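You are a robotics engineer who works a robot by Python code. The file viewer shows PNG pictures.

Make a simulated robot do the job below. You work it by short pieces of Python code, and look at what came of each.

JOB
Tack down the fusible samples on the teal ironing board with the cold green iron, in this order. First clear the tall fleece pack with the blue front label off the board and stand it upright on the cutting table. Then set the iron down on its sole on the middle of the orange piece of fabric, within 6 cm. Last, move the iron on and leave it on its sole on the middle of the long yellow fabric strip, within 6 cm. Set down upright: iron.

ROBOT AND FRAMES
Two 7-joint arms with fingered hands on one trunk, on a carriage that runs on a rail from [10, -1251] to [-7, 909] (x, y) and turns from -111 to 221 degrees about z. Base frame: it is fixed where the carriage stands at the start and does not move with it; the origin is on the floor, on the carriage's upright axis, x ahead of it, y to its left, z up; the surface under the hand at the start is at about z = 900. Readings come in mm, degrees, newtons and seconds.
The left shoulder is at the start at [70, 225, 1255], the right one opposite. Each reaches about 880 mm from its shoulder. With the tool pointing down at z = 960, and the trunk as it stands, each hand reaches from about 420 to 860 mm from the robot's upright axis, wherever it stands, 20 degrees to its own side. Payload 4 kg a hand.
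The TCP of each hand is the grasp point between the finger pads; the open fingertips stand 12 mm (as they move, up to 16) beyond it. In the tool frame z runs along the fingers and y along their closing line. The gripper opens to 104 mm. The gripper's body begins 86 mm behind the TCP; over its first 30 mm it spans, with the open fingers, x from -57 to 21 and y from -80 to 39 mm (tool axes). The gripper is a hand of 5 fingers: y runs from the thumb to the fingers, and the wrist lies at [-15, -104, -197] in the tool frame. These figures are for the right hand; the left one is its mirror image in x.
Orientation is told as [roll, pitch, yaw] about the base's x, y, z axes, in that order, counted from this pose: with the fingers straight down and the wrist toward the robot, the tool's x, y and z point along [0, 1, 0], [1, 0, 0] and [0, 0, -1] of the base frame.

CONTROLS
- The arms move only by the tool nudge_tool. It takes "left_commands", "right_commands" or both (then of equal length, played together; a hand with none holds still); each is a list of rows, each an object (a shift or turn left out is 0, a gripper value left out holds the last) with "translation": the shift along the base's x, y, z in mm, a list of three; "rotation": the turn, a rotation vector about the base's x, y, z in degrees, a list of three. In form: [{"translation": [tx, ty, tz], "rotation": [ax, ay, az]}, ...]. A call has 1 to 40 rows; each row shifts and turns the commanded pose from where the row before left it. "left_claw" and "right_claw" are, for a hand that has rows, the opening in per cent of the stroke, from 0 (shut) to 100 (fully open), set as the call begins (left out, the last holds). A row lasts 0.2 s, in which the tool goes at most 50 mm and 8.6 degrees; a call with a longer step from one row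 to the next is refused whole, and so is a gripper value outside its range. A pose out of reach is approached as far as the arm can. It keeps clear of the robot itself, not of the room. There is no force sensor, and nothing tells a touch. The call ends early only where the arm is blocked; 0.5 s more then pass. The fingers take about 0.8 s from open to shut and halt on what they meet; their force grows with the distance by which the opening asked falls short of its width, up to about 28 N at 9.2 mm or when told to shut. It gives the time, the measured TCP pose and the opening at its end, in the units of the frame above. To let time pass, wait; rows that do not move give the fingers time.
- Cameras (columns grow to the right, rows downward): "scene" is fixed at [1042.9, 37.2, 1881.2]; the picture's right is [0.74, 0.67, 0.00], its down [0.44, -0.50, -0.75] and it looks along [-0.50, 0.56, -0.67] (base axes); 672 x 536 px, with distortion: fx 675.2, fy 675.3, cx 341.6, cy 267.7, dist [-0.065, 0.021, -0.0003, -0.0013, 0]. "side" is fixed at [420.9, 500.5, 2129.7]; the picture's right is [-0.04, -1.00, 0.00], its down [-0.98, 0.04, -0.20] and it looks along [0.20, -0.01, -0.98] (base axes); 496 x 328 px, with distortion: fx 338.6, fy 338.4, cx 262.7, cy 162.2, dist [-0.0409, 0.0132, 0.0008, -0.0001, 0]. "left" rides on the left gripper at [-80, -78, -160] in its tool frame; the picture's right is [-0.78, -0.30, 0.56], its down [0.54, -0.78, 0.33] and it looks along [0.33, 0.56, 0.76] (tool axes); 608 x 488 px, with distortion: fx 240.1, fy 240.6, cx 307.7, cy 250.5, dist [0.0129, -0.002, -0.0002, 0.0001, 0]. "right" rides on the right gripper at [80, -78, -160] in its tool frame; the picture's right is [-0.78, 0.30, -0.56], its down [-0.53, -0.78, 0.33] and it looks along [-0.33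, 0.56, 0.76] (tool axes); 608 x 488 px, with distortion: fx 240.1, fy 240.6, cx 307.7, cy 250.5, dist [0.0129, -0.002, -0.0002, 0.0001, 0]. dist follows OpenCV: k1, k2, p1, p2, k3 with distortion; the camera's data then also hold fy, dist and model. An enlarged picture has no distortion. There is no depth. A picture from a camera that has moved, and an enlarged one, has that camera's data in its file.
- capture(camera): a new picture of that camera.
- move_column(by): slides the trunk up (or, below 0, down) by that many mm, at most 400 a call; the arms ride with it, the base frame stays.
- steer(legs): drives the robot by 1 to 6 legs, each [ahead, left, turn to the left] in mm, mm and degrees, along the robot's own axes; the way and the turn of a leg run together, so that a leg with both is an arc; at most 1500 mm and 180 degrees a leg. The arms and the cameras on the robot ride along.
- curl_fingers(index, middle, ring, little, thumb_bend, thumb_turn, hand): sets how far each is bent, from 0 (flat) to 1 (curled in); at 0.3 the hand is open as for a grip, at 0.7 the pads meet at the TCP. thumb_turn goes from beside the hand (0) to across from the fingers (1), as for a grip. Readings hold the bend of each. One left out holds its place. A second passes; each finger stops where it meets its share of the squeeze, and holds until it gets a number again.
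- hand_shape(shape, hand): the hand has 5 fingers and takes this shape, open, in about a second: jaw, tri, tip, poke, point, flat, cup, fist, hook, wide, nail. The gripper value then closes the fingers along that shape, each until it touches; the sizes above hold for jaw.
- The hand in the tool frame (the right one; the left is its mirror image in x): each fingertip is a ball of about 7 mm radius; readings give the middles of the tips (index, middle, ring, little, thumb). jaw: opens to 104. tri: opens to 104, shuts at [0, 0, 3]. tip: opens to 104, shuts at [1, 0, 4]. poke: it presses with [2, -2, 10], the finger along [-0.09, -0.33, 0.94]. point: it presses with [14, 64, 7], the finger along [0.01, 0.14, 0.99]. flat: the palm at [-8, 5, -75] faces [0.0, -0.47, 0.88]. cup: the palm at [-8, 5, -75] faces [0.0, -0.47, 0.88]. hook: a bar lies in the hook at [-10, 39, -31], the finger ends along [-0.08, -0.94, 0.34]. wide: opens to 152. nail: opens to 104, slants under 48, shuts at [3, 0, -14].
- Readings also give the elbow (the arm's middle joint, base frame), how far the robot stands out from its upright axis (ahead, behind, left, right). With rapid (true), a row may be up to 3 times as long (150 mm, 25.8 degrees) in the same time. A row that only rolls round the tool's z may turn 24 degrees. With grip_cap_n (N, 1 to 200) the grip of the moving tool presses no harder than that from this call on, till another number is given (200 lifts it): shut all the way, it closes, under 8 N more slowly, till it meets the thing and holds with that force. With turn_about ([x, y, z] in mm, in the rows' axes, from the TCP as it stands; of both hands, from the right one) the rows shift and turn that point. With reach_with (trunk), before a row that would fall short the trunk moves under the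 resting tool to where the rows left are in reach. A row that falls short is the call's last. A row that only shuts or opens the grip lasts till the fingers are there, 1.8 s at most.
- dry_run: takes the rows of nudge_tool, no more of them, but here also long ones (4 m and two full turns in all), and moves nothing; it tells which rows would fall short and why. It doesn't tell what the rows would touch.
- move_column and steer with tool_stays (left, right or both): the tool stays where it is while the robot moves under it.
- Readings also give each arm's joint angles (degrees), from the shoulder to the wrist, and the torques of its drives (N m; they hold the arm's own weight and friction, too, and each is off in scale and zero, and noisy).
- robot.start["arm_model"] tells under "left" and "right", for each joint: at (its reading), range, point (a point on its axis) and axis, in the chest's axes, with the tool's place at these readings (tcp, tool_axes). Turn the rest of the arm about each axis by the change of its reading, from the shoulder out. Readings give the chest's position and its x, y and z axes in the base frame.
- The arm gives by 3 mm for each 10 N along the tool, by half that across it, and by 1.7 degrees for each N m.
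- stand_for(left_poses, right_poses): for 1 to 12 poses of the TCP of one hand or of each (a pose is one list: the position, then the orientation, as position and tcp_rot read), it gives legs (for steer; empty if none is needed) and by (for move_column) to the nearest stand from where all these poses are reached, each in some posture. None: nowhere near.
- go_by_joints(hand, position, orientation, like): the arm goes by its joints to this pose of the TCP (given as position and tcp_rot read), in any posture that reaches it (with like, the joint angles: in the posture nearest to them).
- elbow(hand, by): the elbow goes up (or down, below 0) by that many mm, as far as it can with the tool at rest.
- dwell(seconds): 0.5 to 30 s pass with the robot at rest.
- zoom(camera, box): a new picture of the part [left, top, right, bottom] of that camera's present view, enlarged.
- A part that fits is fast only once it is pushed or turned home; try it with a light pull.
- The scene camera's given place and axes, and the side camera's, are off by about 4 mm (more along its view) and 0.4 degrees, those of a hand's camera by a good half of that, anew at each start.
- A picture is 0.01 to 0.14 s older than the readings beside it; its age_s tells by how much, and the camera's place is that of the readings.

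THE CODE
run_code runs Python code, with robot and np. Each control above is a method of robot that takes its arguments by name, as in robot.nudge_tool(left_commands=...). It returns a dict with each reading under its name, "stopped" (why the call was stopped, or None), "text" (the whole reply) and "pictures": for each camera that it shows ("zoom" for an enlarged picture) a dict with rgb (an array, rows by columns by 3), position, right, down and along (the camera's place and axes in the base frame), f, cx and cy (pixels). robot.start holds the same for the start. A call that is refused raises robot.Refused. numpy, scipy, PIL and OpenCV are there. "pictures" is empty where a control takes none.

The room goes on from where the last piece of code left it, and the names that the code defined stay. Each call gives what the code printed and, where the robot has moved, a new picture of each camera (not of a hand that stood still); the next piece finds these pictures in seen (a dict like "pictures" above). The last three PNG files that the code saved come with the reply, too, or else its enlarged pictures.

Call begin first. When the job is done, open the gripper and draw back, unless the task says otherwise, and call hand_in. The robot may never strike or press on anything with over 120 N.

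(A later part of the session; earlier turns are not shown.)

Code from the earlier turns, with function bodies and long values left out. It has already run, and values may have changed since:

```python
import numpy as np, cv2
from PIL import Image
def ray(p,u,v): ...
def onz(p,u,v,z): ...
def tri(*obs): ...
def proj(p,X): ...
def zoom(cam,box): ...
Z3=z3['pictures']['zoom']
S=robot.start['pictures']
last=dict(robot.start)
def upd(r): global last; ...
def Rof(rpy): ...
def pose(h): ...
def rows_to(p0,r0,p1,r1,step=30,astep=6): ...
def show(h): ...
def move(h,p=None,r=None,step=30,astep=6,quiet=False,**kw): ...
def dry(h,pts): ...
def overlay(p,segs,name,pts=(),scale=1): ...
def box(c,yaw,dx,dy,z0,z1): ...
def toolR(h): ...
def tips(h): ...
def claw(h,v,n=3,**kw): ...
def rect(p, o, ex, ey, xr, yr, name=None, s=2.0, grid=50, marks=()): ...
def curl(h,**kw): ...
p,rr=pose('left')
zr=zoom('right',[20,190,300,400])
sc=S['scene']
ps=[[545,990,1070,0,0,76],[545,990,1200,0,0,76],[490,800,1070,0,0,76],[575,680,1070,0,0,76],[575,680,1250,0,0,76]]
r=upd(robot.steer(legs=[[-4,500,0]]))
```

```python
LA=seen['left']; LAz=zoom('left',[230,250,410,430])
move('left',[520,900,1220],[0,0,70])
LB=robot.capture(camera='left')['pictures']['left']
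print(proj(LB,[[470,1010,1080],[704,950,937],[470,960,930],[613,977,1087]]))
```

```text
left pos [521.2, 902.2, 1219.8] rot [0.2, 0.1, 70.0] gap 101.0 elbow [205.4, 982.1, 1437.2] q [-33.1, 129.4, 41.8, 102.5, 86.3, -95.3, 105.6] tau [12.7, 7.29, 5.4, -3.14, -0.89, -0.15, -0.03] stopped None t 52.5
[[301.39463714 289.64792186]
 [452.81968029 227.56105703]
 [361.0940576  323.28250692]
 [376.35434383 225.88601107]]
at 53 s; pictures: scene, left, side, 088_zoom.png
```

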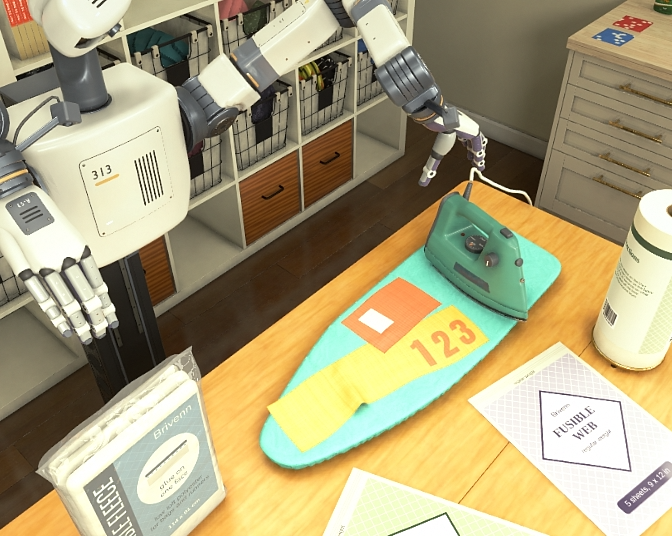

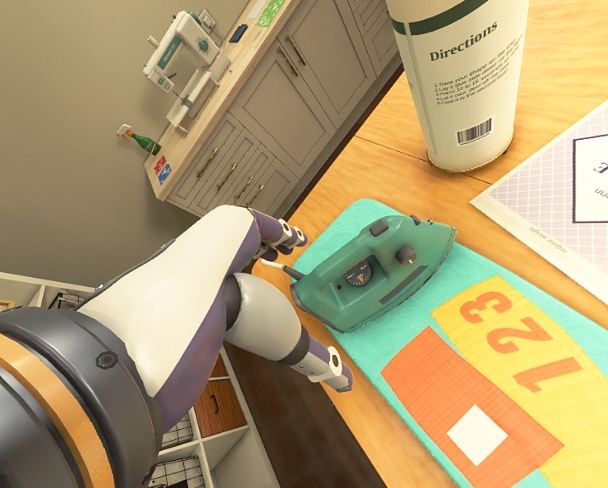

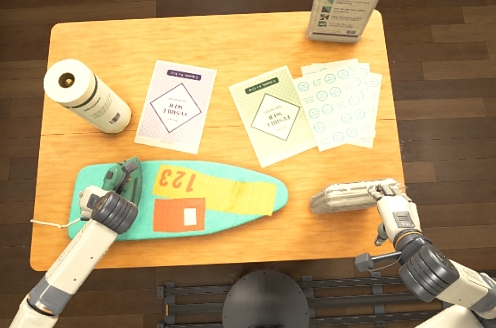

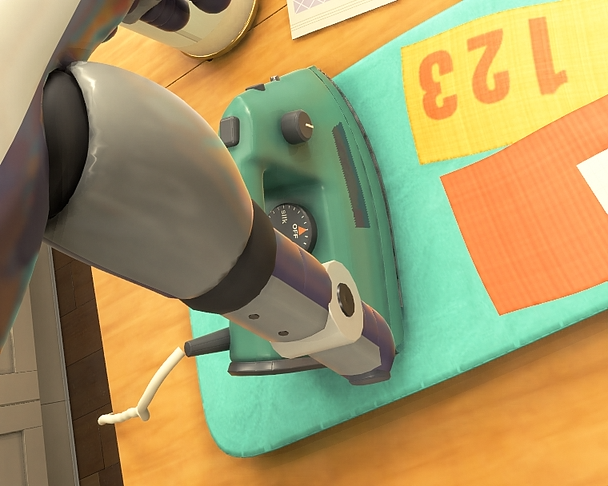

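```python
LBz=zoom('left',[270,185,480,345]); Image.fromarray(LBz['rgb']).save('a.png')
move('left',[540,1130,1260],[0,0,10])
LC=robot.capture(camera='left')['pictures']['left']
print(proj(LC,[[470,1010,1080],[704,950,937],[470,960,930],[613,977,1087]]))
```

```text
left pos [540.1, 1129.5, 1261.5] rot [-0.1, -0.3, 9.9] gap 101.0 elbow [143.7, 1042.8, 1353.0] q [-30.3, 109.0, 44.6, 64.7, 101.3, -71.0, -2.0] tau [10.81, 12.49, 4.76, -0.58, -0.06, 0.89, 0.02] stopped None t 55.2
[[517.77154179 359.42659064]
 [473.22146809 214.48278921]
 [549.76680246 351.77843578]
 [481.25080023 227.69533636]]
at 55 s; pictures: scene, left, side, a.png
```

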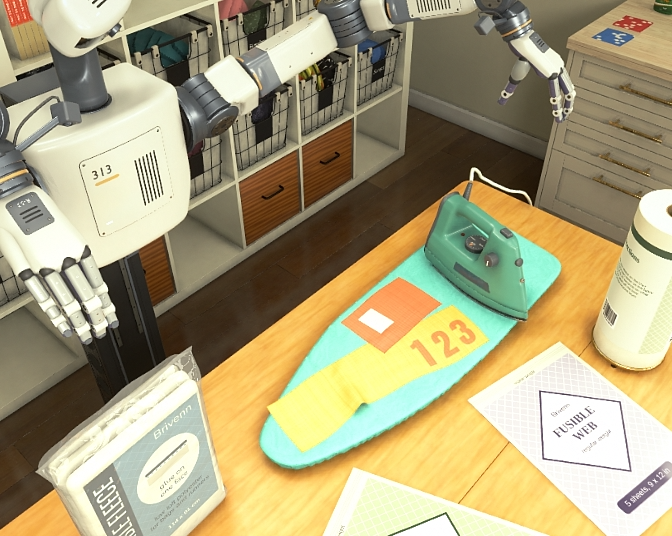

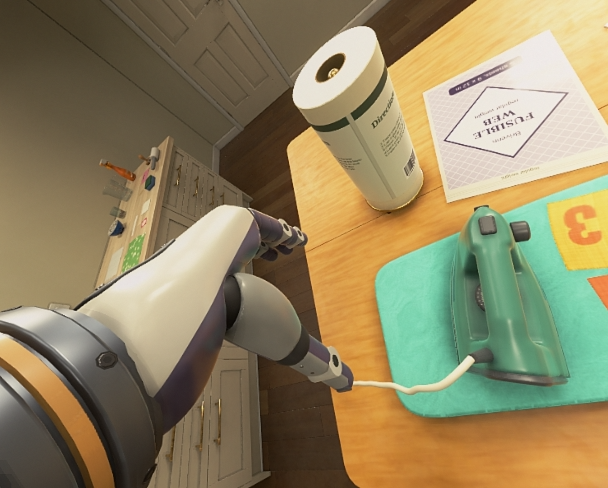

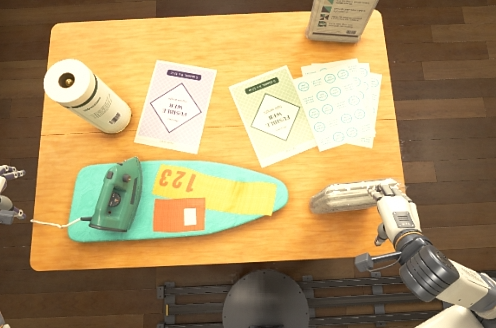

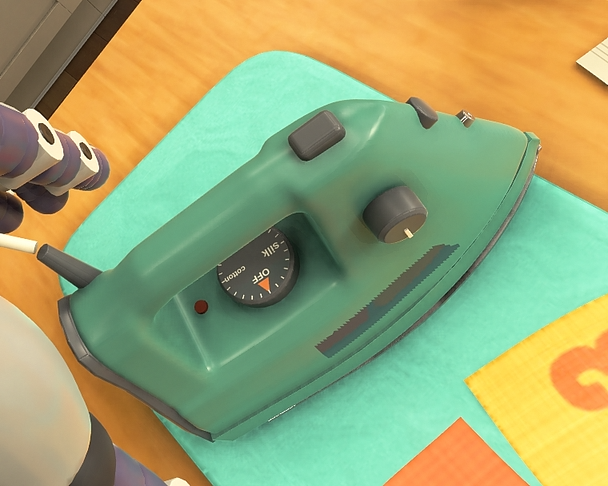

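```python
LCz=zoom('left',[410,190,600,410]); Image.fromarray(LCz['rgb']).save('a.png')
print('button',tri((LBz,316,134),(LC,487,225),(LAz,228,131)))
print('knob',tri((LBz,409,235),(LAz,311,127),(Z3,343,324)))
print('dial',tri((LBz,265,285),(LAz,303,231)))
print('nozzle',tri((LBz,466,118),(LAz,274,78)))
print('cordend',tri((LBz,38,250),(LAz,186,349),(LC,473,358)))
rect(LCz,[0,0,1085],[1,0,0],[0,1,0],(420,720),(900,1100),'b.png',s=3,grid=20)
```

```text
button (array([ 612.6,  971.2, 1091.2]), [0.9, 0.7, 1.2])
knob (array([ 607.5,  930.4, 1037. ]), [3.8, 2.5, 6.3])
dial (array([ 539. ,  975.9, 1017.9]), [0.1, 0.1])
nozzle (array([ 669.9,  950.3, 1024.7]), [0.8, 0.8])
cordend (array([ 478.3, 1045.9, 1105.6]), [0.1, 0.5, 0.4])
at 55 s; pictures: a.png, b.png
```

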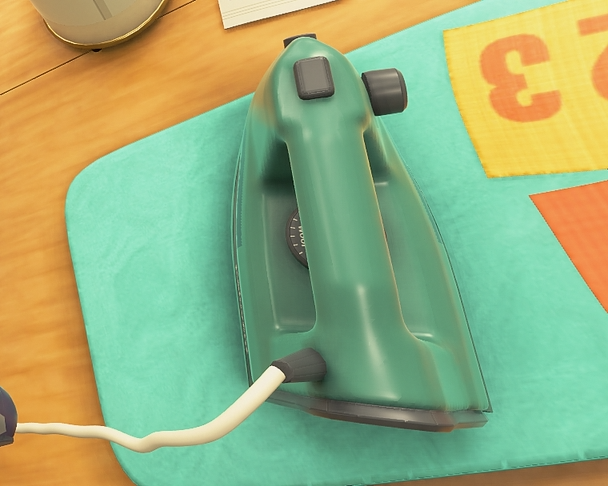

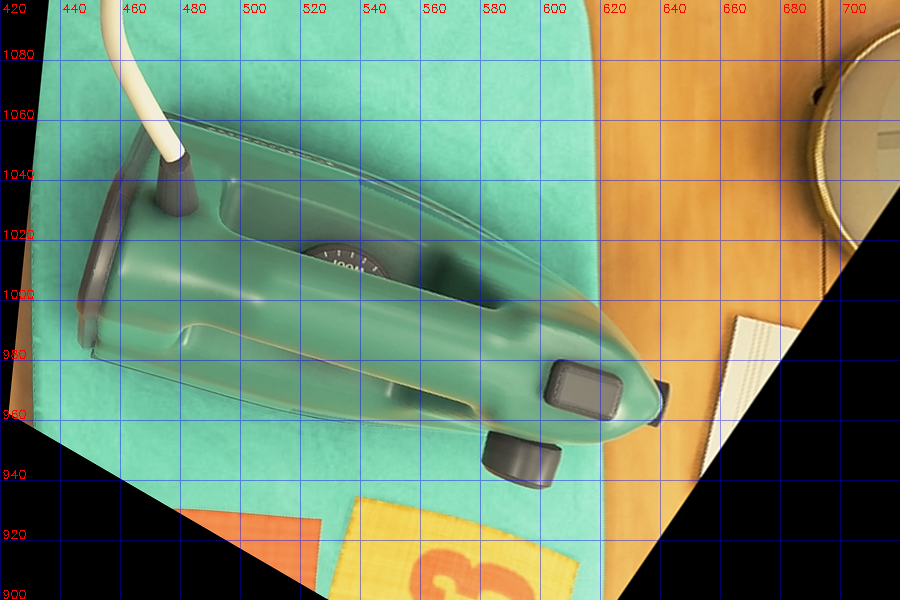

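```python
ya=np.radians(-15.6); ax=np.array([np.cos(ya),np.sin(ya),0]); lat=np.array([-np.sin(ya),np.cos(ya),0])
O=np.array([612.6,971.2,0])-75*ax
print(O)
rect(LBz,O,ax,[0,0,1],(-130,200),(880,1140),'a.png',s=3,grid=20)
rect(Z3,O+[-4,4,0],ax,[0,0,1],(-130,200),(880,1140),'b.png',s=3,grid=20)
zr=zoom('right',[0,0,608,488])
```

```text
[540.36280749 991.36898655   0.        ]
at 55 s; pictures: a.png, b.png
```

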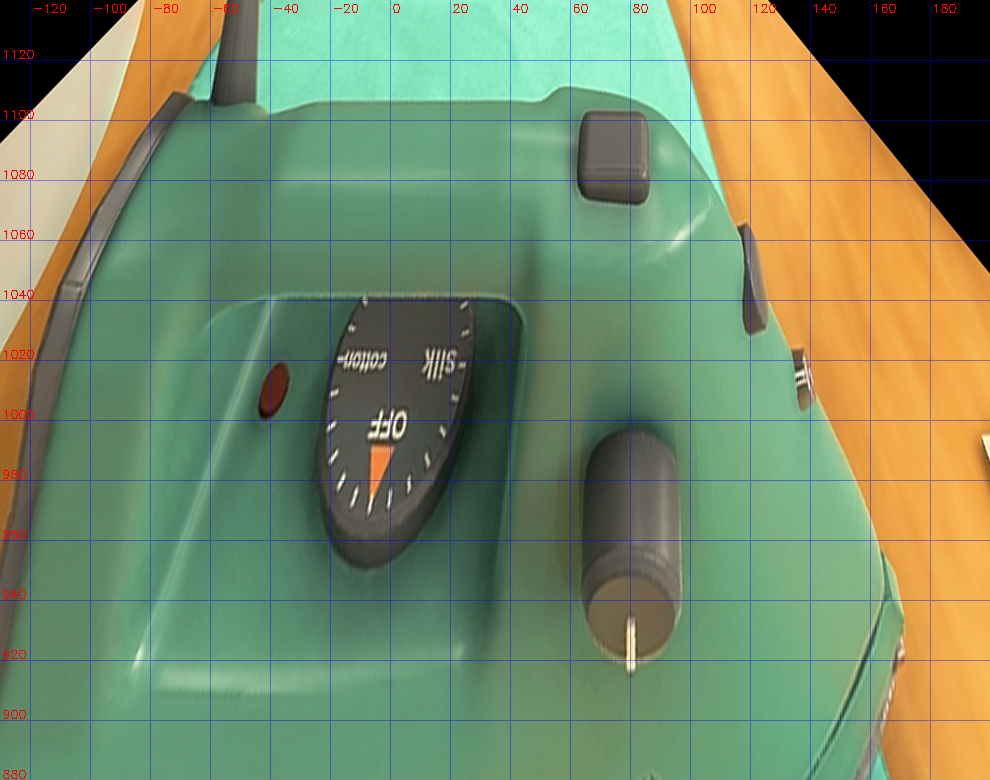

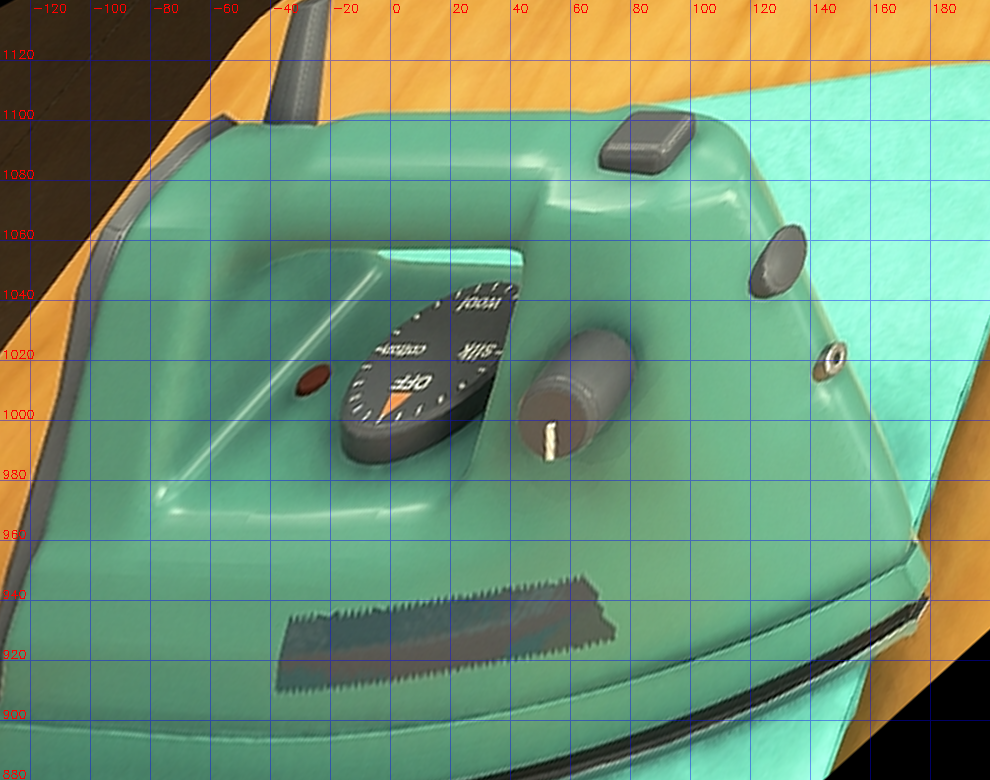

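```python
move('left',[470,1250,1260],[0,0,20])
r=upd(robot.steer(legs=[[-2,300,0]]));show('left');show('right');print(r['robot x, y, heading'])
```

```text
left pos [469.3, 1249.5, 1260.2] rot [-0.1, 0.3, 20.1] gap 101.0 elbow [126.1, 1051.3, 1340.4] q [-25.6, 105.5, 42.6, 48.8, 97.8, -75.1, -11.6] tau [8.65, 16.42, 4.61, 0.42, 0.11, 0.86, 0.03] stopped None t 56.8
left pos [467.1, 1550.0, 1260.1] rot [0.0, 0.3, 20.1] gap 101.0 elbow [124.2, 1353.1, 1341.5] q [-25.6, 105.5, 42.6, 48.9, 97.7, -75.1, -11.6] tau [8.6, 15.93, 4.43, -0.05, 0.0, 0.78, 0.06] stopped None t 59.5
right pos [442.8, 540.2, 1340.2] rot [0.0, 0.2, -0.3] gap 103.4 elbow [233.5, 295.3, 1342.4] q [114.2, 58.8, -63.2, 112.6, -90.2, 107.3, -127.6] tau [11.93, -2.3, 4.39, -1.54, -0.75, -0.59, 0.04] stopped None t 59.5
[-6.2, 803.7, 0.2]
at 60 s; pictures: scene, right, left, side
```

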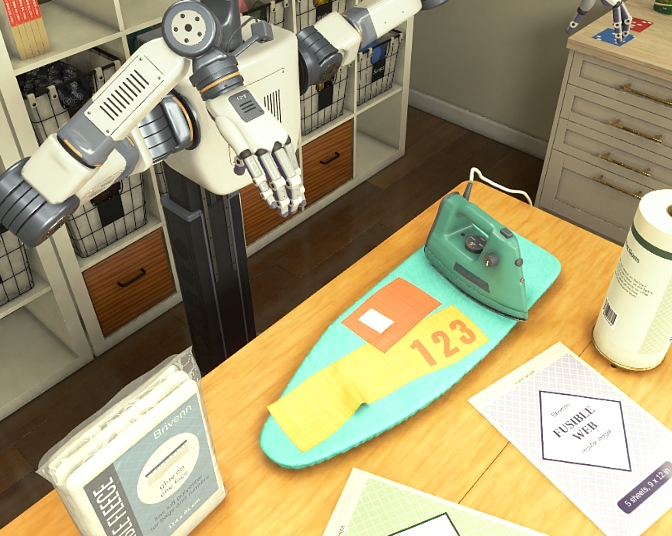

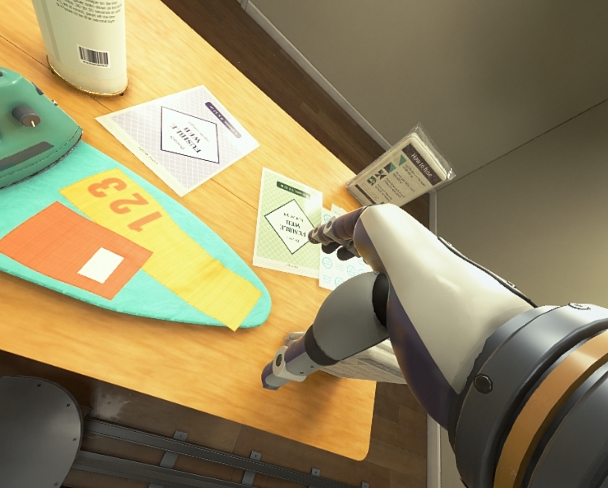

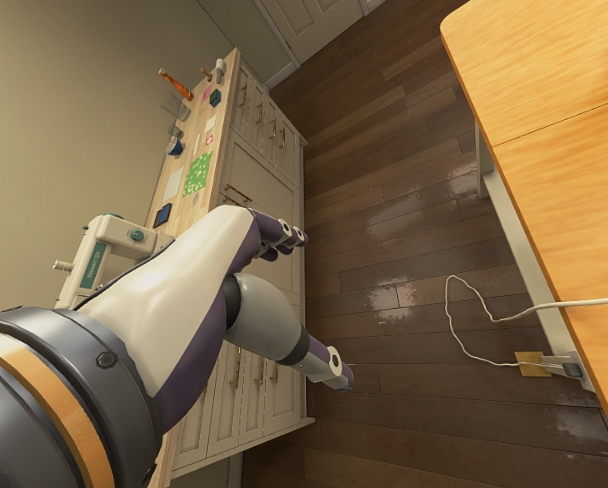

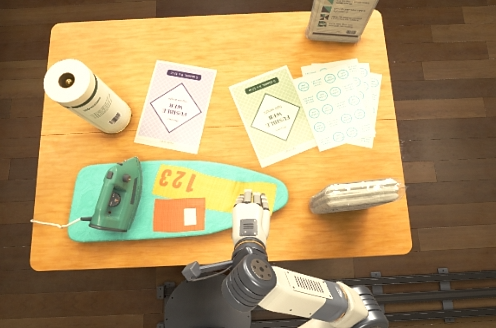

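```python
RA=seen['right']; RAz=zoom('right',[0,150,280,350]); Image.fromarray(RAz['rgb']).save('c.png')
r=upd(robot.steer(legs=[[3,-380,0]]));print(r['robot x, y, heading'])
print('corner heights',tri((LB,430,326),(LA,371,316),(RA,57,202)),tri((LB,381,372),(LA,392,366),(RA,0,240)),tri((LB,498,276),(LA,356,266),(RA,119,167)))
im1=rect(LA,[0,0,928],[1,0,0],[0,1,0],(380,720),(400,940),s=1.7,grid=50)
im2=rect(RAz,[0,0,928],[1,0,0],[0,1,0],(380,720),(400,940),s=1.7,grid=50)
Image.fromarray(np.hstack([im1,im2])).save('a.png')
```

```text
[-3.7, 421.4, 0.3]
corner heights (array([549.9, 875.9, 928.3]), [1.4, 1.0, 0.7]) (array([443.2, 875.8, 948. ]), [1.5, 6.8, 6.9]) (array([671. , 851.5, 946.2]), [2.1, 1.5, 0.7])
at 63 s; pictures: scene, right, left, side, c.png, a.png
```

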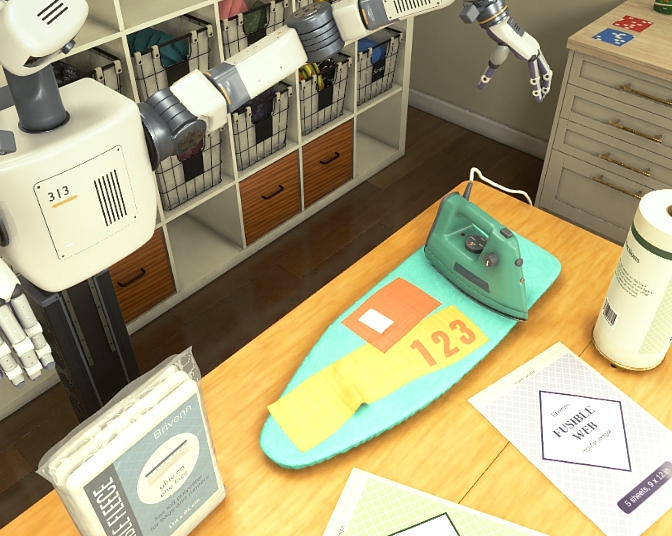

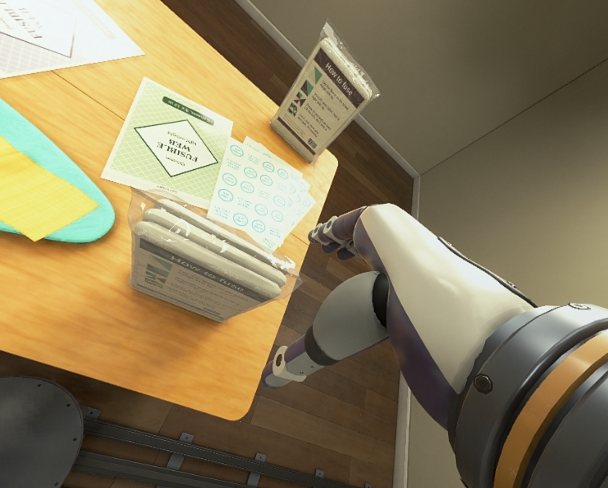

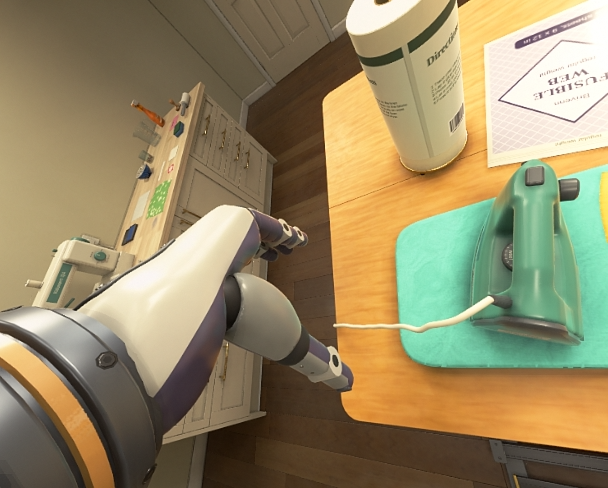

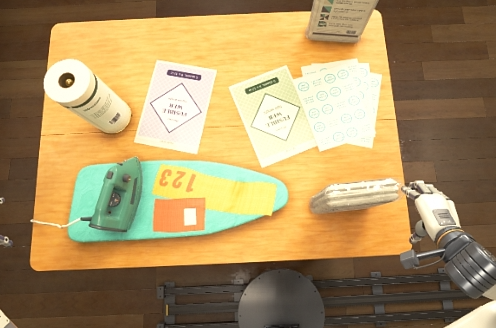

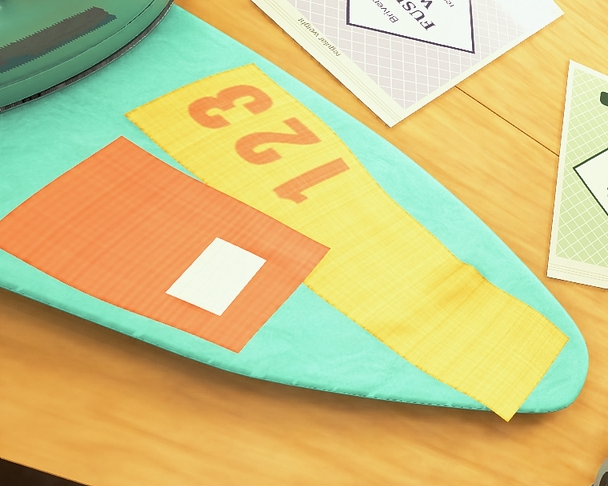

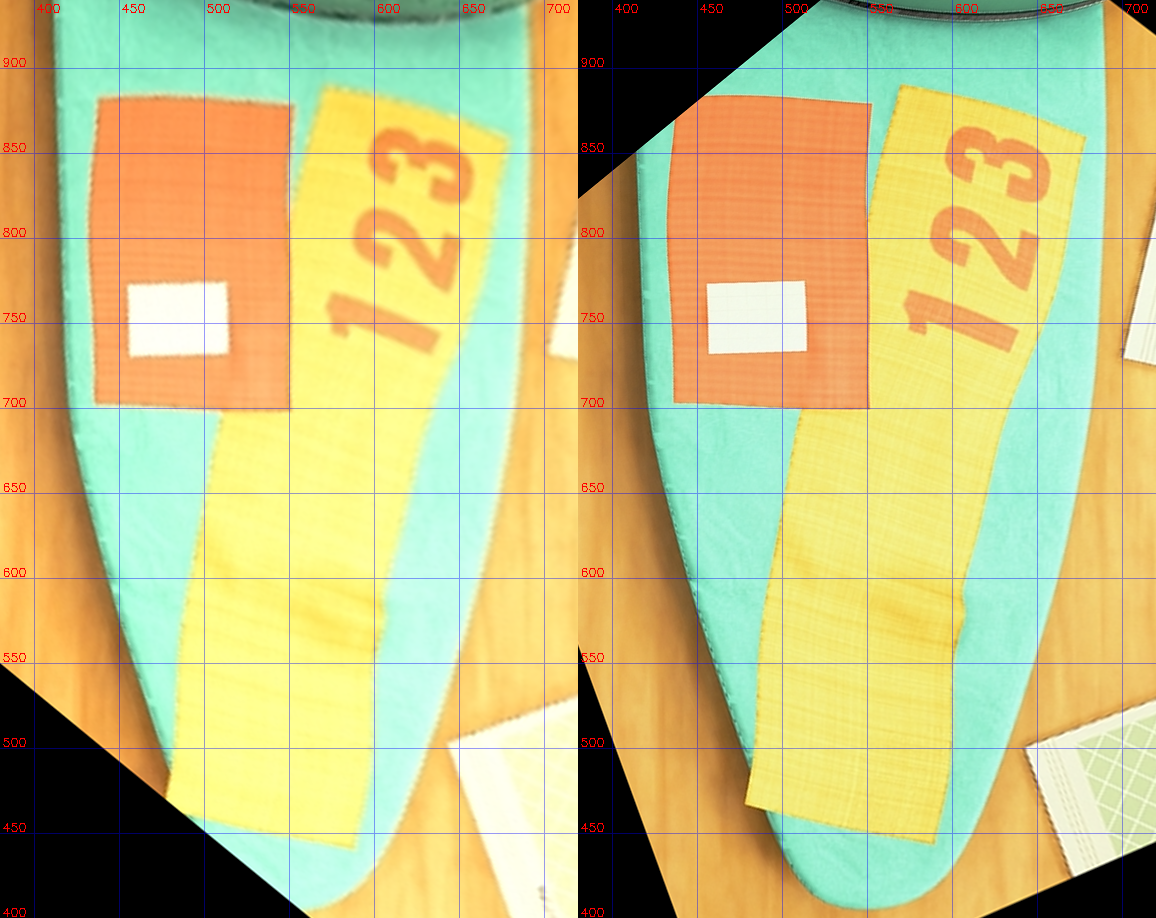

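```python
r=upd(robot.dwell(seconds=0.5));show('left')
G=O+18*ax+0.5*lat
print(G)
def tcp_for(c,iyaw,a_tcp=18,a_mid=30):
    u=np.array([np.cos(np.radians(iyaw)),np.sin(np.radians(iyaw))])
    return np.array(c)-(a_mid-a_tcp)*u
for iy in (-15.6,-35):
    o=tcp_for((492,792),iy);yv=tcp_for((569,666),iy);hy=iy+90
    print(iy,o,yv)
    dry('left',[([G[0],G[1],1220],[0,0,74.4]),([G[0],G[1],1050],[0,0,74.4]),([G[0],G[1],1130],[0,0,74.4]),([*o,1130],[0,0,hy]),([*o,1050],[0,0,hy]),([*o,1200],[0,0,hy]),([*o,1050],[0,0,hy]),([*yv,1130],[0,0,hy]),([*yv,1050],[0,0,hy]),([*yv,1250],[0,0,hy])])
```

```text
left pos [470.3, 1168.5, 1258.5] rot [0.0, 0.3, 20.1] gap 101.0 elbow [124.8, 968.8, 1339.8] q [-25.6, 105.5, 42.6, 48.9, 97.7, -75.1, -11.6] tau [8.63, 15.87, 4.39, 0.34, 0.07, 0.79, 0.09] stopped None t 63.1
[557.8341936  987.01001106   0.        ]
-15.6 [480.4420492  795.22703785] [557.4420492  669.22703785]
every row is in reach
left fingertips at the last pose, as now bent (base frame): [[579.0, 722.0, 1248.0], [563.0, 729.0, 1247.0], [548.0, 734.0, 1251.0], [531.0, 735.0, 1270.0], [542.0, 612.0, 1249.0]]
-35 [482.17017547 798.88291724] [559.17017547 672.88291724]
every row is in reach
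left fingertips at the last pose, as now bent (base frame): [[597.0, 716.0, 1248.0], [584.0, 727.0, 1247.0], [571.0, 737.0, 1251.0], [557.0, 744.0, 1270.0], [525.0, 624.0, 1249.0]]
at 63 s; pictures: scene, side
```

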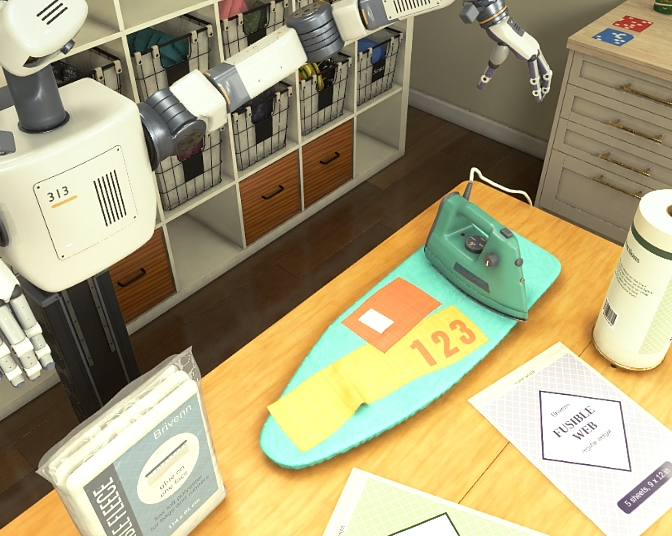

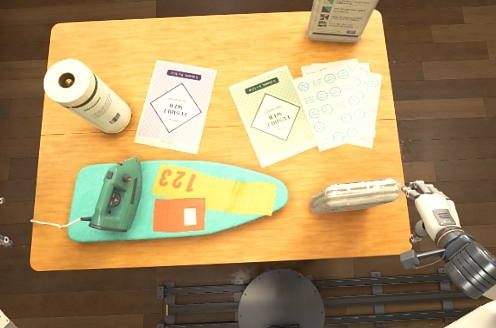

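```python
move('left',[G[0],G[1],1230],[0,0,74.4],left_claw=100)
move('left',[G[0],G[1],1130],[0,0,74.4],step=20)
def iron_segs(O,yaw,dz=0):
    ya=np.radians(yaw); ax=np.array([np.cos(ya),np.sin(ya),0]); lat=np.array([-np.sin(ya),np.cos(ya),0])
    P=lambda a,l,z: np.array([O[0],O[1],0])+a*ax+l*lat+[0,0,z+dz]
    return [(P(-50,0,1087),P(50,0,1087)),(P(-50,-16.5,1074),P(44,-16.5,1074)),(P(-50,16.5,1074),P(44,16.5,1074)),(P(62,0,1091),P(87,0,1091))]
za=zoom('left',[220,190,480,420]); overlay(za,iron_segs(O,-15.6),'a.png',tips('left'),scale=1.5)
zb=zoom('scene',[400,130,580,330]); Image.fromarray(zb['rgb']).save('b.png')
```

```text
left pos [558.3, 988.1, 1230.0] rot [0.2, 0.1, 74.4] gap 101.0 elbow [196.8, 919.2, 1413.2] q [-34.9, 124.9, 34.9, 77.6, 81.8, -86.6, 83.4] tau [13.2, 9.39, 4.24, -3.18, -0.87, 0.23, 0.03] stopped None t 65.8
left pos [558.5, 986.1, 1129.4] rot [-0.1, -0.4, 74.3] gap 101.0 elbow [202.8, 935.9, 1377.0] q [-42.4, 120.2, 33.1, 85.2, 75.2, -79.2, 93.6] tau [13.24, 8.48, 4.98, -2.33, -0.83, 0.12, -0.01] stopped None t 67.4
at 67 s; pictures: scene, left, side, a.png, b.png
```

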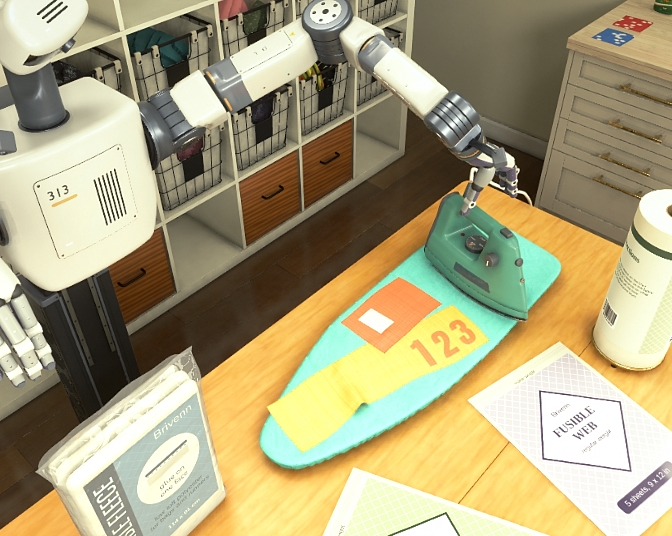

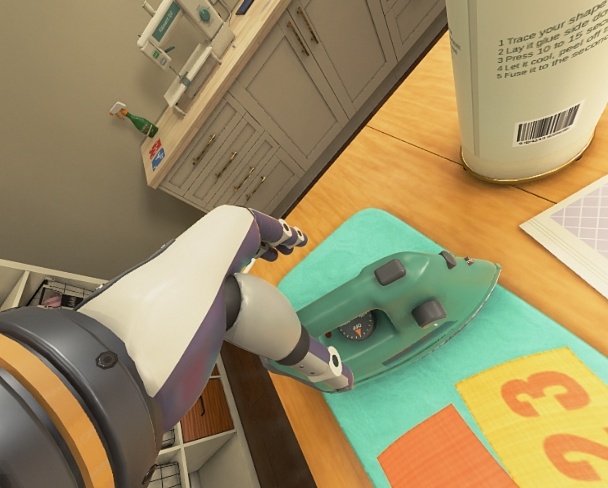

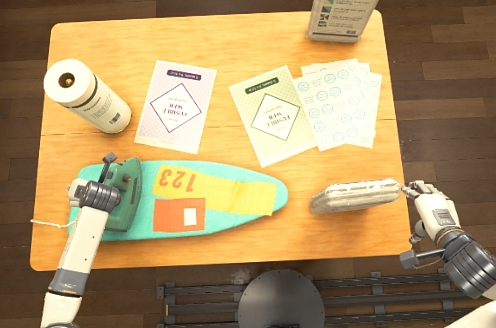

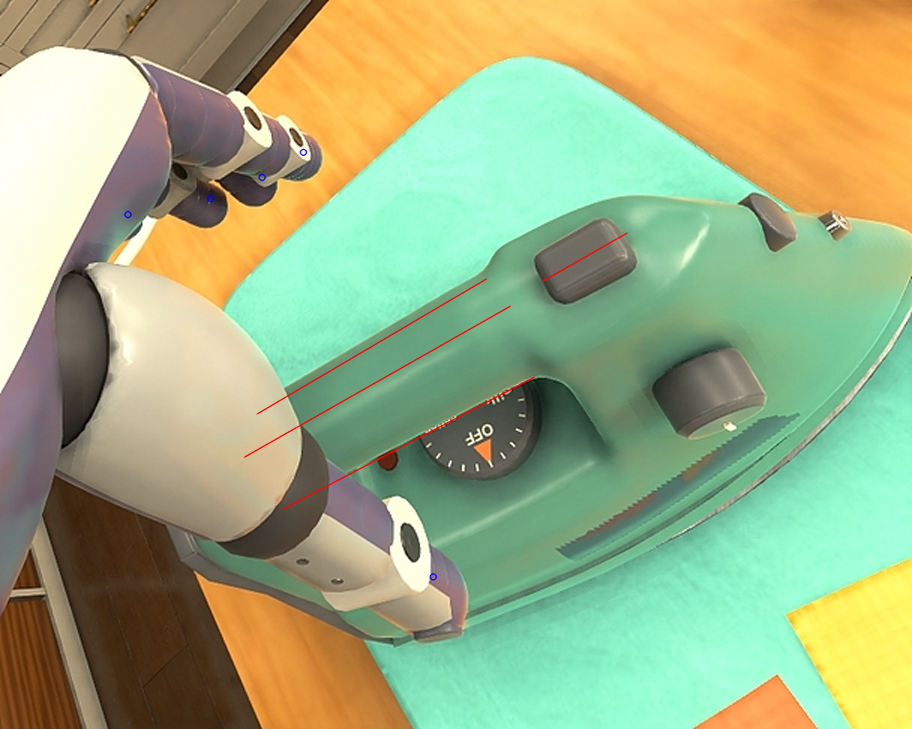

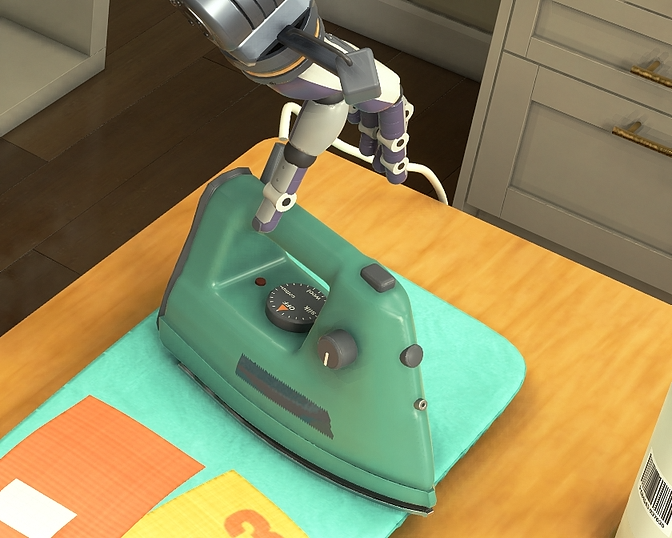

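```python
ims=[]
for v in (30,10):
    claw('left',v,2)
    zb=zoom('scene',[440,120,550,240])
    ims.append(rect(zb,[G[0]-4,G[1]+4,0],lat,[0,0,1],(-80,80),(1090,1250),s=3.5,grid=20))
Image.fromarray(np.hstack(ims)).save('a.png')
za=zoom('left',[200,180,400,380]); Image.fromarray(za['rgb']).save('b.png')
claw('left',85,2)
```

```text
gap 30.0 bend [0.59, 0.58, 0.58, 0.58, 0.59, 1.0] tips [[-5.9, 21.8, 4.2], [10.4, 23.3, 3.9], [26.9, 22.0, 0.7], [43.2, 25.4, -12.3], [-0.2, -22.2, 2.7]] None
gap 9.3 bend [0.66, 0.66, 0.66, 0.66, 0.66, 1.0] tips [[-5.8, 11.6, 3.7], [11.2, 12.3, 4.3], [26.8, 13.5, 0.3], [42.1, 15.1, -12.0], [-0.9, -13.3, 2.4]] None
gap 89.8 bend [0.36, 0.36, 0.36, 0.36, 0.35, 0.98] tips [[-6.1, 51.0, 4.1], [11.1, 50.9, 3.8], [27.2, 52.5, 0.3], [42.4, 52.5, -16.0], [0.8, -53.3, 3.1]] None
at 72 s; pictures: scene, left, side, a.png, b.png
```

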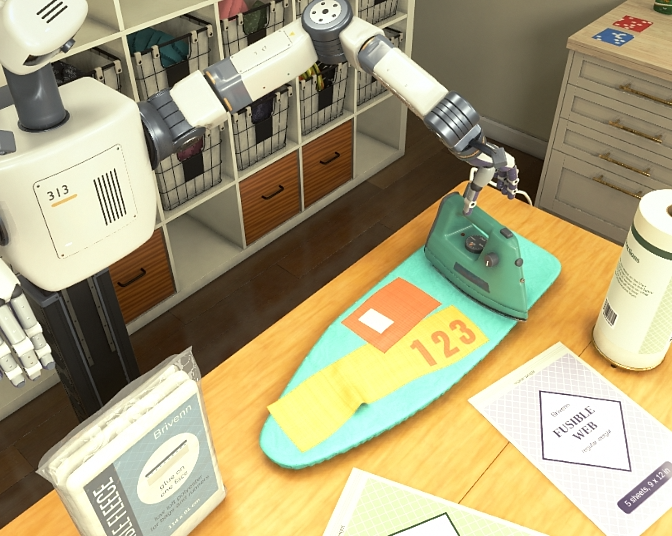

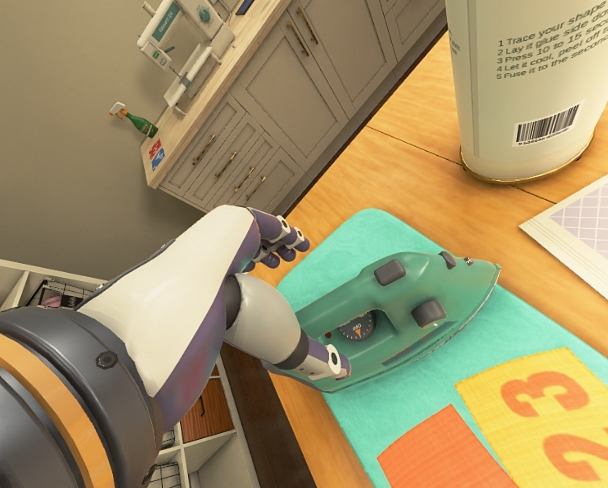

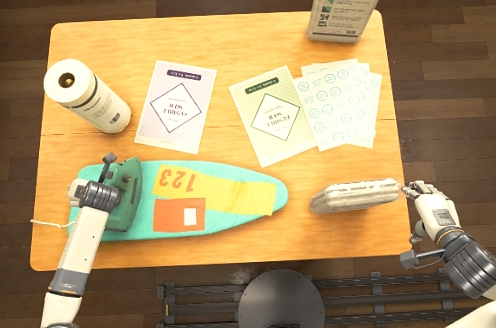

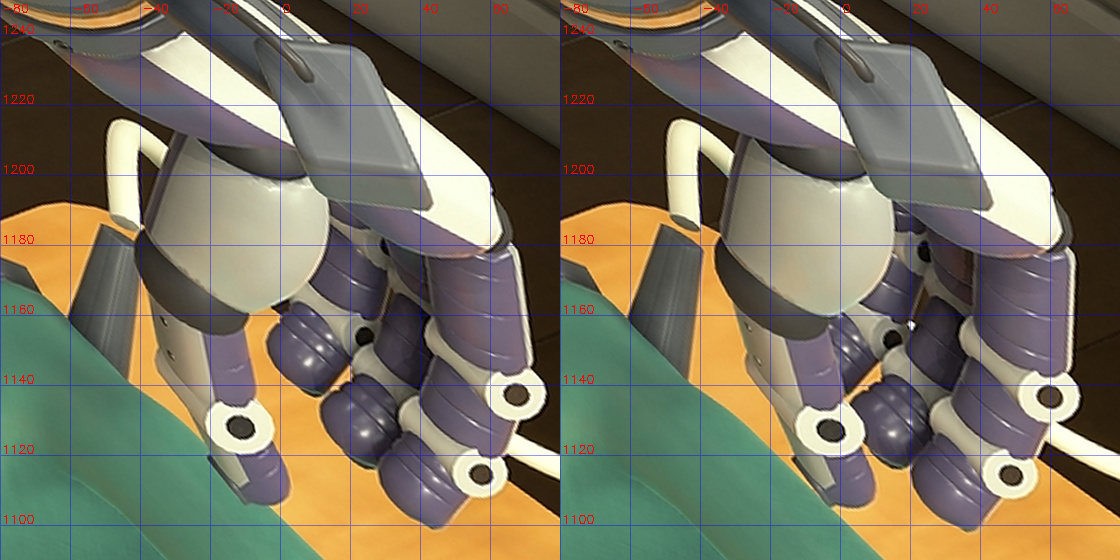

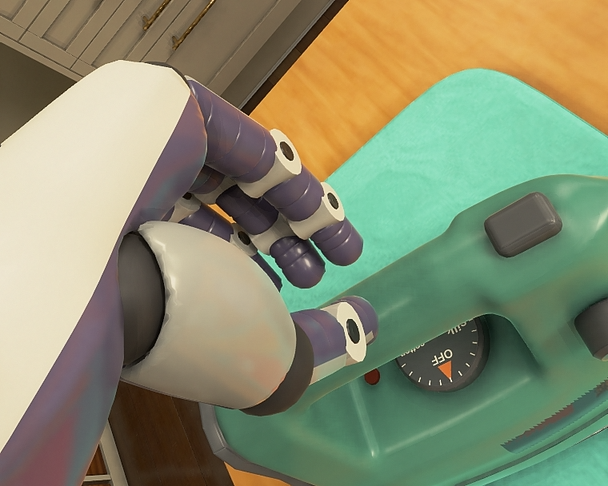

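```python
def goto(h,p,r,step=20,astep=5,tol=1.2,**kw):
    move(h,p,r,step=step,astep=astep,quiet=True,**kw)
    pm,rm=pose(h)
    if np.linalg.norm(pm-np.array(p))>tol and not last['stopped']:
        move(h,p,r,step=step,astep=astep,quiet=True)
    show(h)
goto('left',[G[0],G[1],1085],[0,0,74.4],step=12)
goto('left',[G[0],G[1],1053],[0,0,74.4],step=8)
za=zoom('left',[220,190,480,420]); overlay(za,iron_segs(O,-15.6),'a.png',tips('left'),scale=1.5)
zb=zoom('scene',[410,170,560,330]); Image.fromarray(zb['rgb']).save('b.png')
```

```text
left pos [557.2, 988.6, 1084.9] rot [0.3, 0.1, 74.2] gap 89.8 elbow [206.6, 936.8, 1365.2] q [-46.9, 119.7, 31.7, 85.9, 73.6, -74.8, 97.0] tau [12.44, 8.15, 4.91, -2.84, -0.84, 0.07, 0.03] stopped None t 73.9
left pos [557.2, 987.1, 1050.4] rot [0.0, 0.4, 74.4] gap 89.8 elbow [216.9, 936.4, 1357.6] q [-50.8, 119.9, 31.2, 85.7, 72.5, -71.1, 99.9] tau [13.24, 8.22, 5.16, -3.11, -0.71, 0.01, -0.03] stopped None t 75.8
at 76 s; pictures: scene, left, side, a.png, b.png
```

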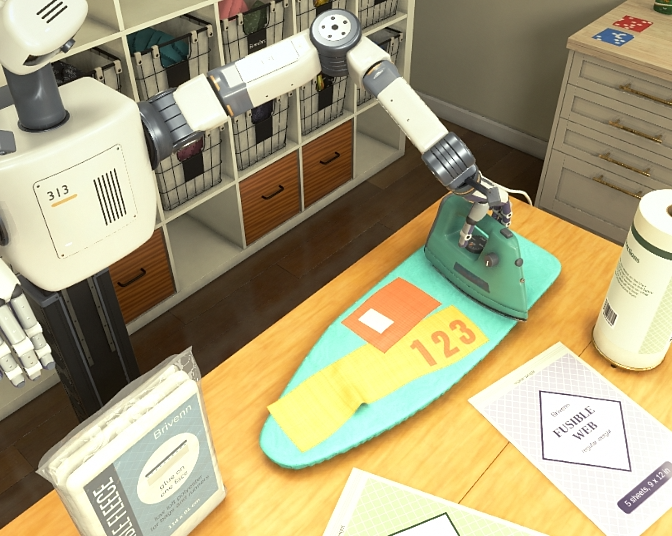

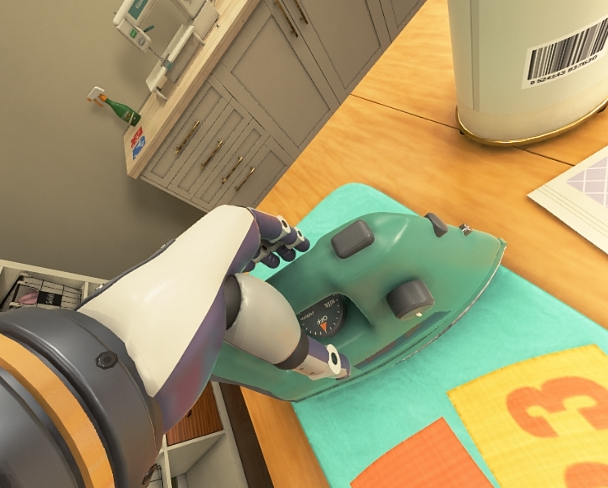

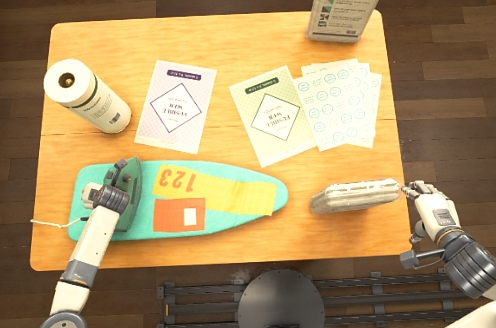

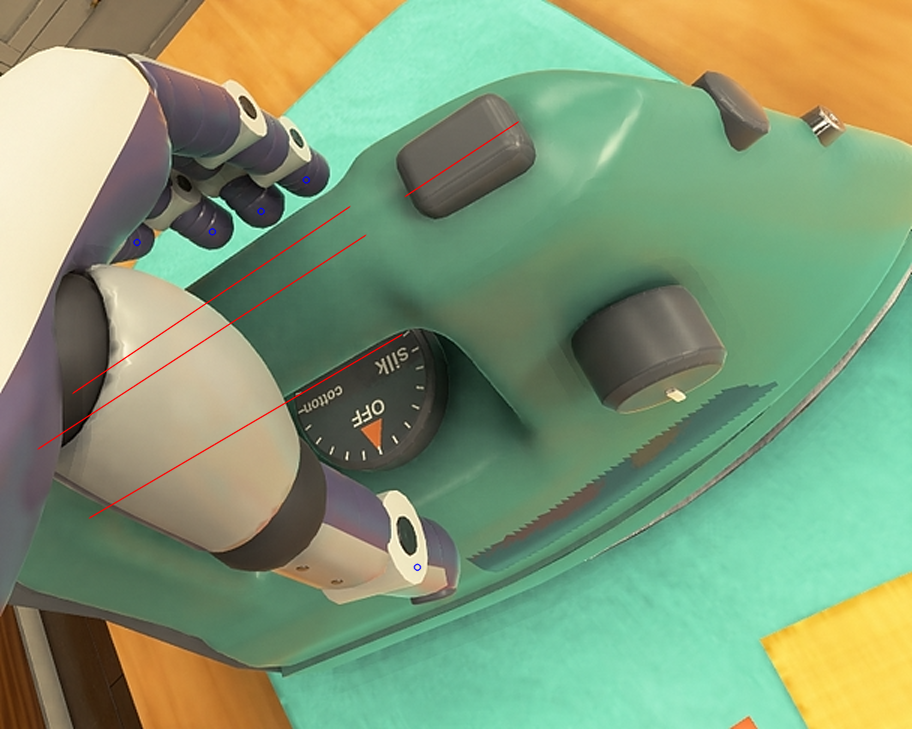

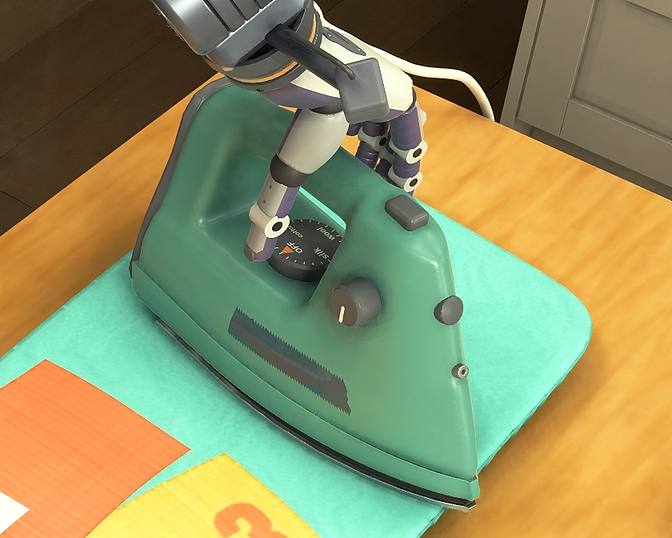

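```python
Lpre=seen['left']
claw('left',50,2)
claw('left',33,2)
za=zoom('left',[220,190,480,420]); Image.fromarray(za['rgb']).save('a.png')
claw('left',0,5,grip_cap_n=200)
show('left')
zg=zoom('left',[220,190,480,420]); Image.fromarray(zg['rgb']).save('b.png')
zb=zoom('scene',[410,170,560,330]); Image.fromarray(zb['rgb']).save('c.png')
```

```text
gap 51.8 bend [0.5, 0.5, 0.5, 0.5, 0.5, 1.0] tips [[-5.8, 32.9, 4.0], [11.1, 32.9, 5.2], [27.4, 34.0, 0.3], [42.5, 35.7, -12.2], [0.2, -33.5, 2.9]] None
gap 35.4 bend [0.57, 0.57, 0.57, 0.57, 0.56, 1.0] tips [[-5.8, 23.9, 3.8], [11.4, 23.9, 3.9], [26.3, 24.4, -0.2], [42.1, 26.9, -12.1], [0.2, -23.4, 1.8]] None
gap 5.8 bend [0.7, 0.73, 0.71, 0.65, 0.66, 1.0] tips [[-5.1, 7.3, 3.3], [9.3, -0.7, 0.6], [27.0, 2.5, 0.3], [43.3, 16.2, -12.2], [-0.9, -8.7, 1.2]] None
left pos [557.7, 989.1, 1047.5] rot [0.1, 0.3, 74.4] gap 5.8 elbow [214.5, 936.8, 1353.4] q [-50.6, 119.8, 31.0, 86.0, 72.3, -71.4, 100.2] tau [18.31, 9.48, 7.63, -4.06, -1.57, -0.44, 0.06] stopped None t 81.9
at 82 s; pictures: scene, left, side, a.png, b.png, c.png
```

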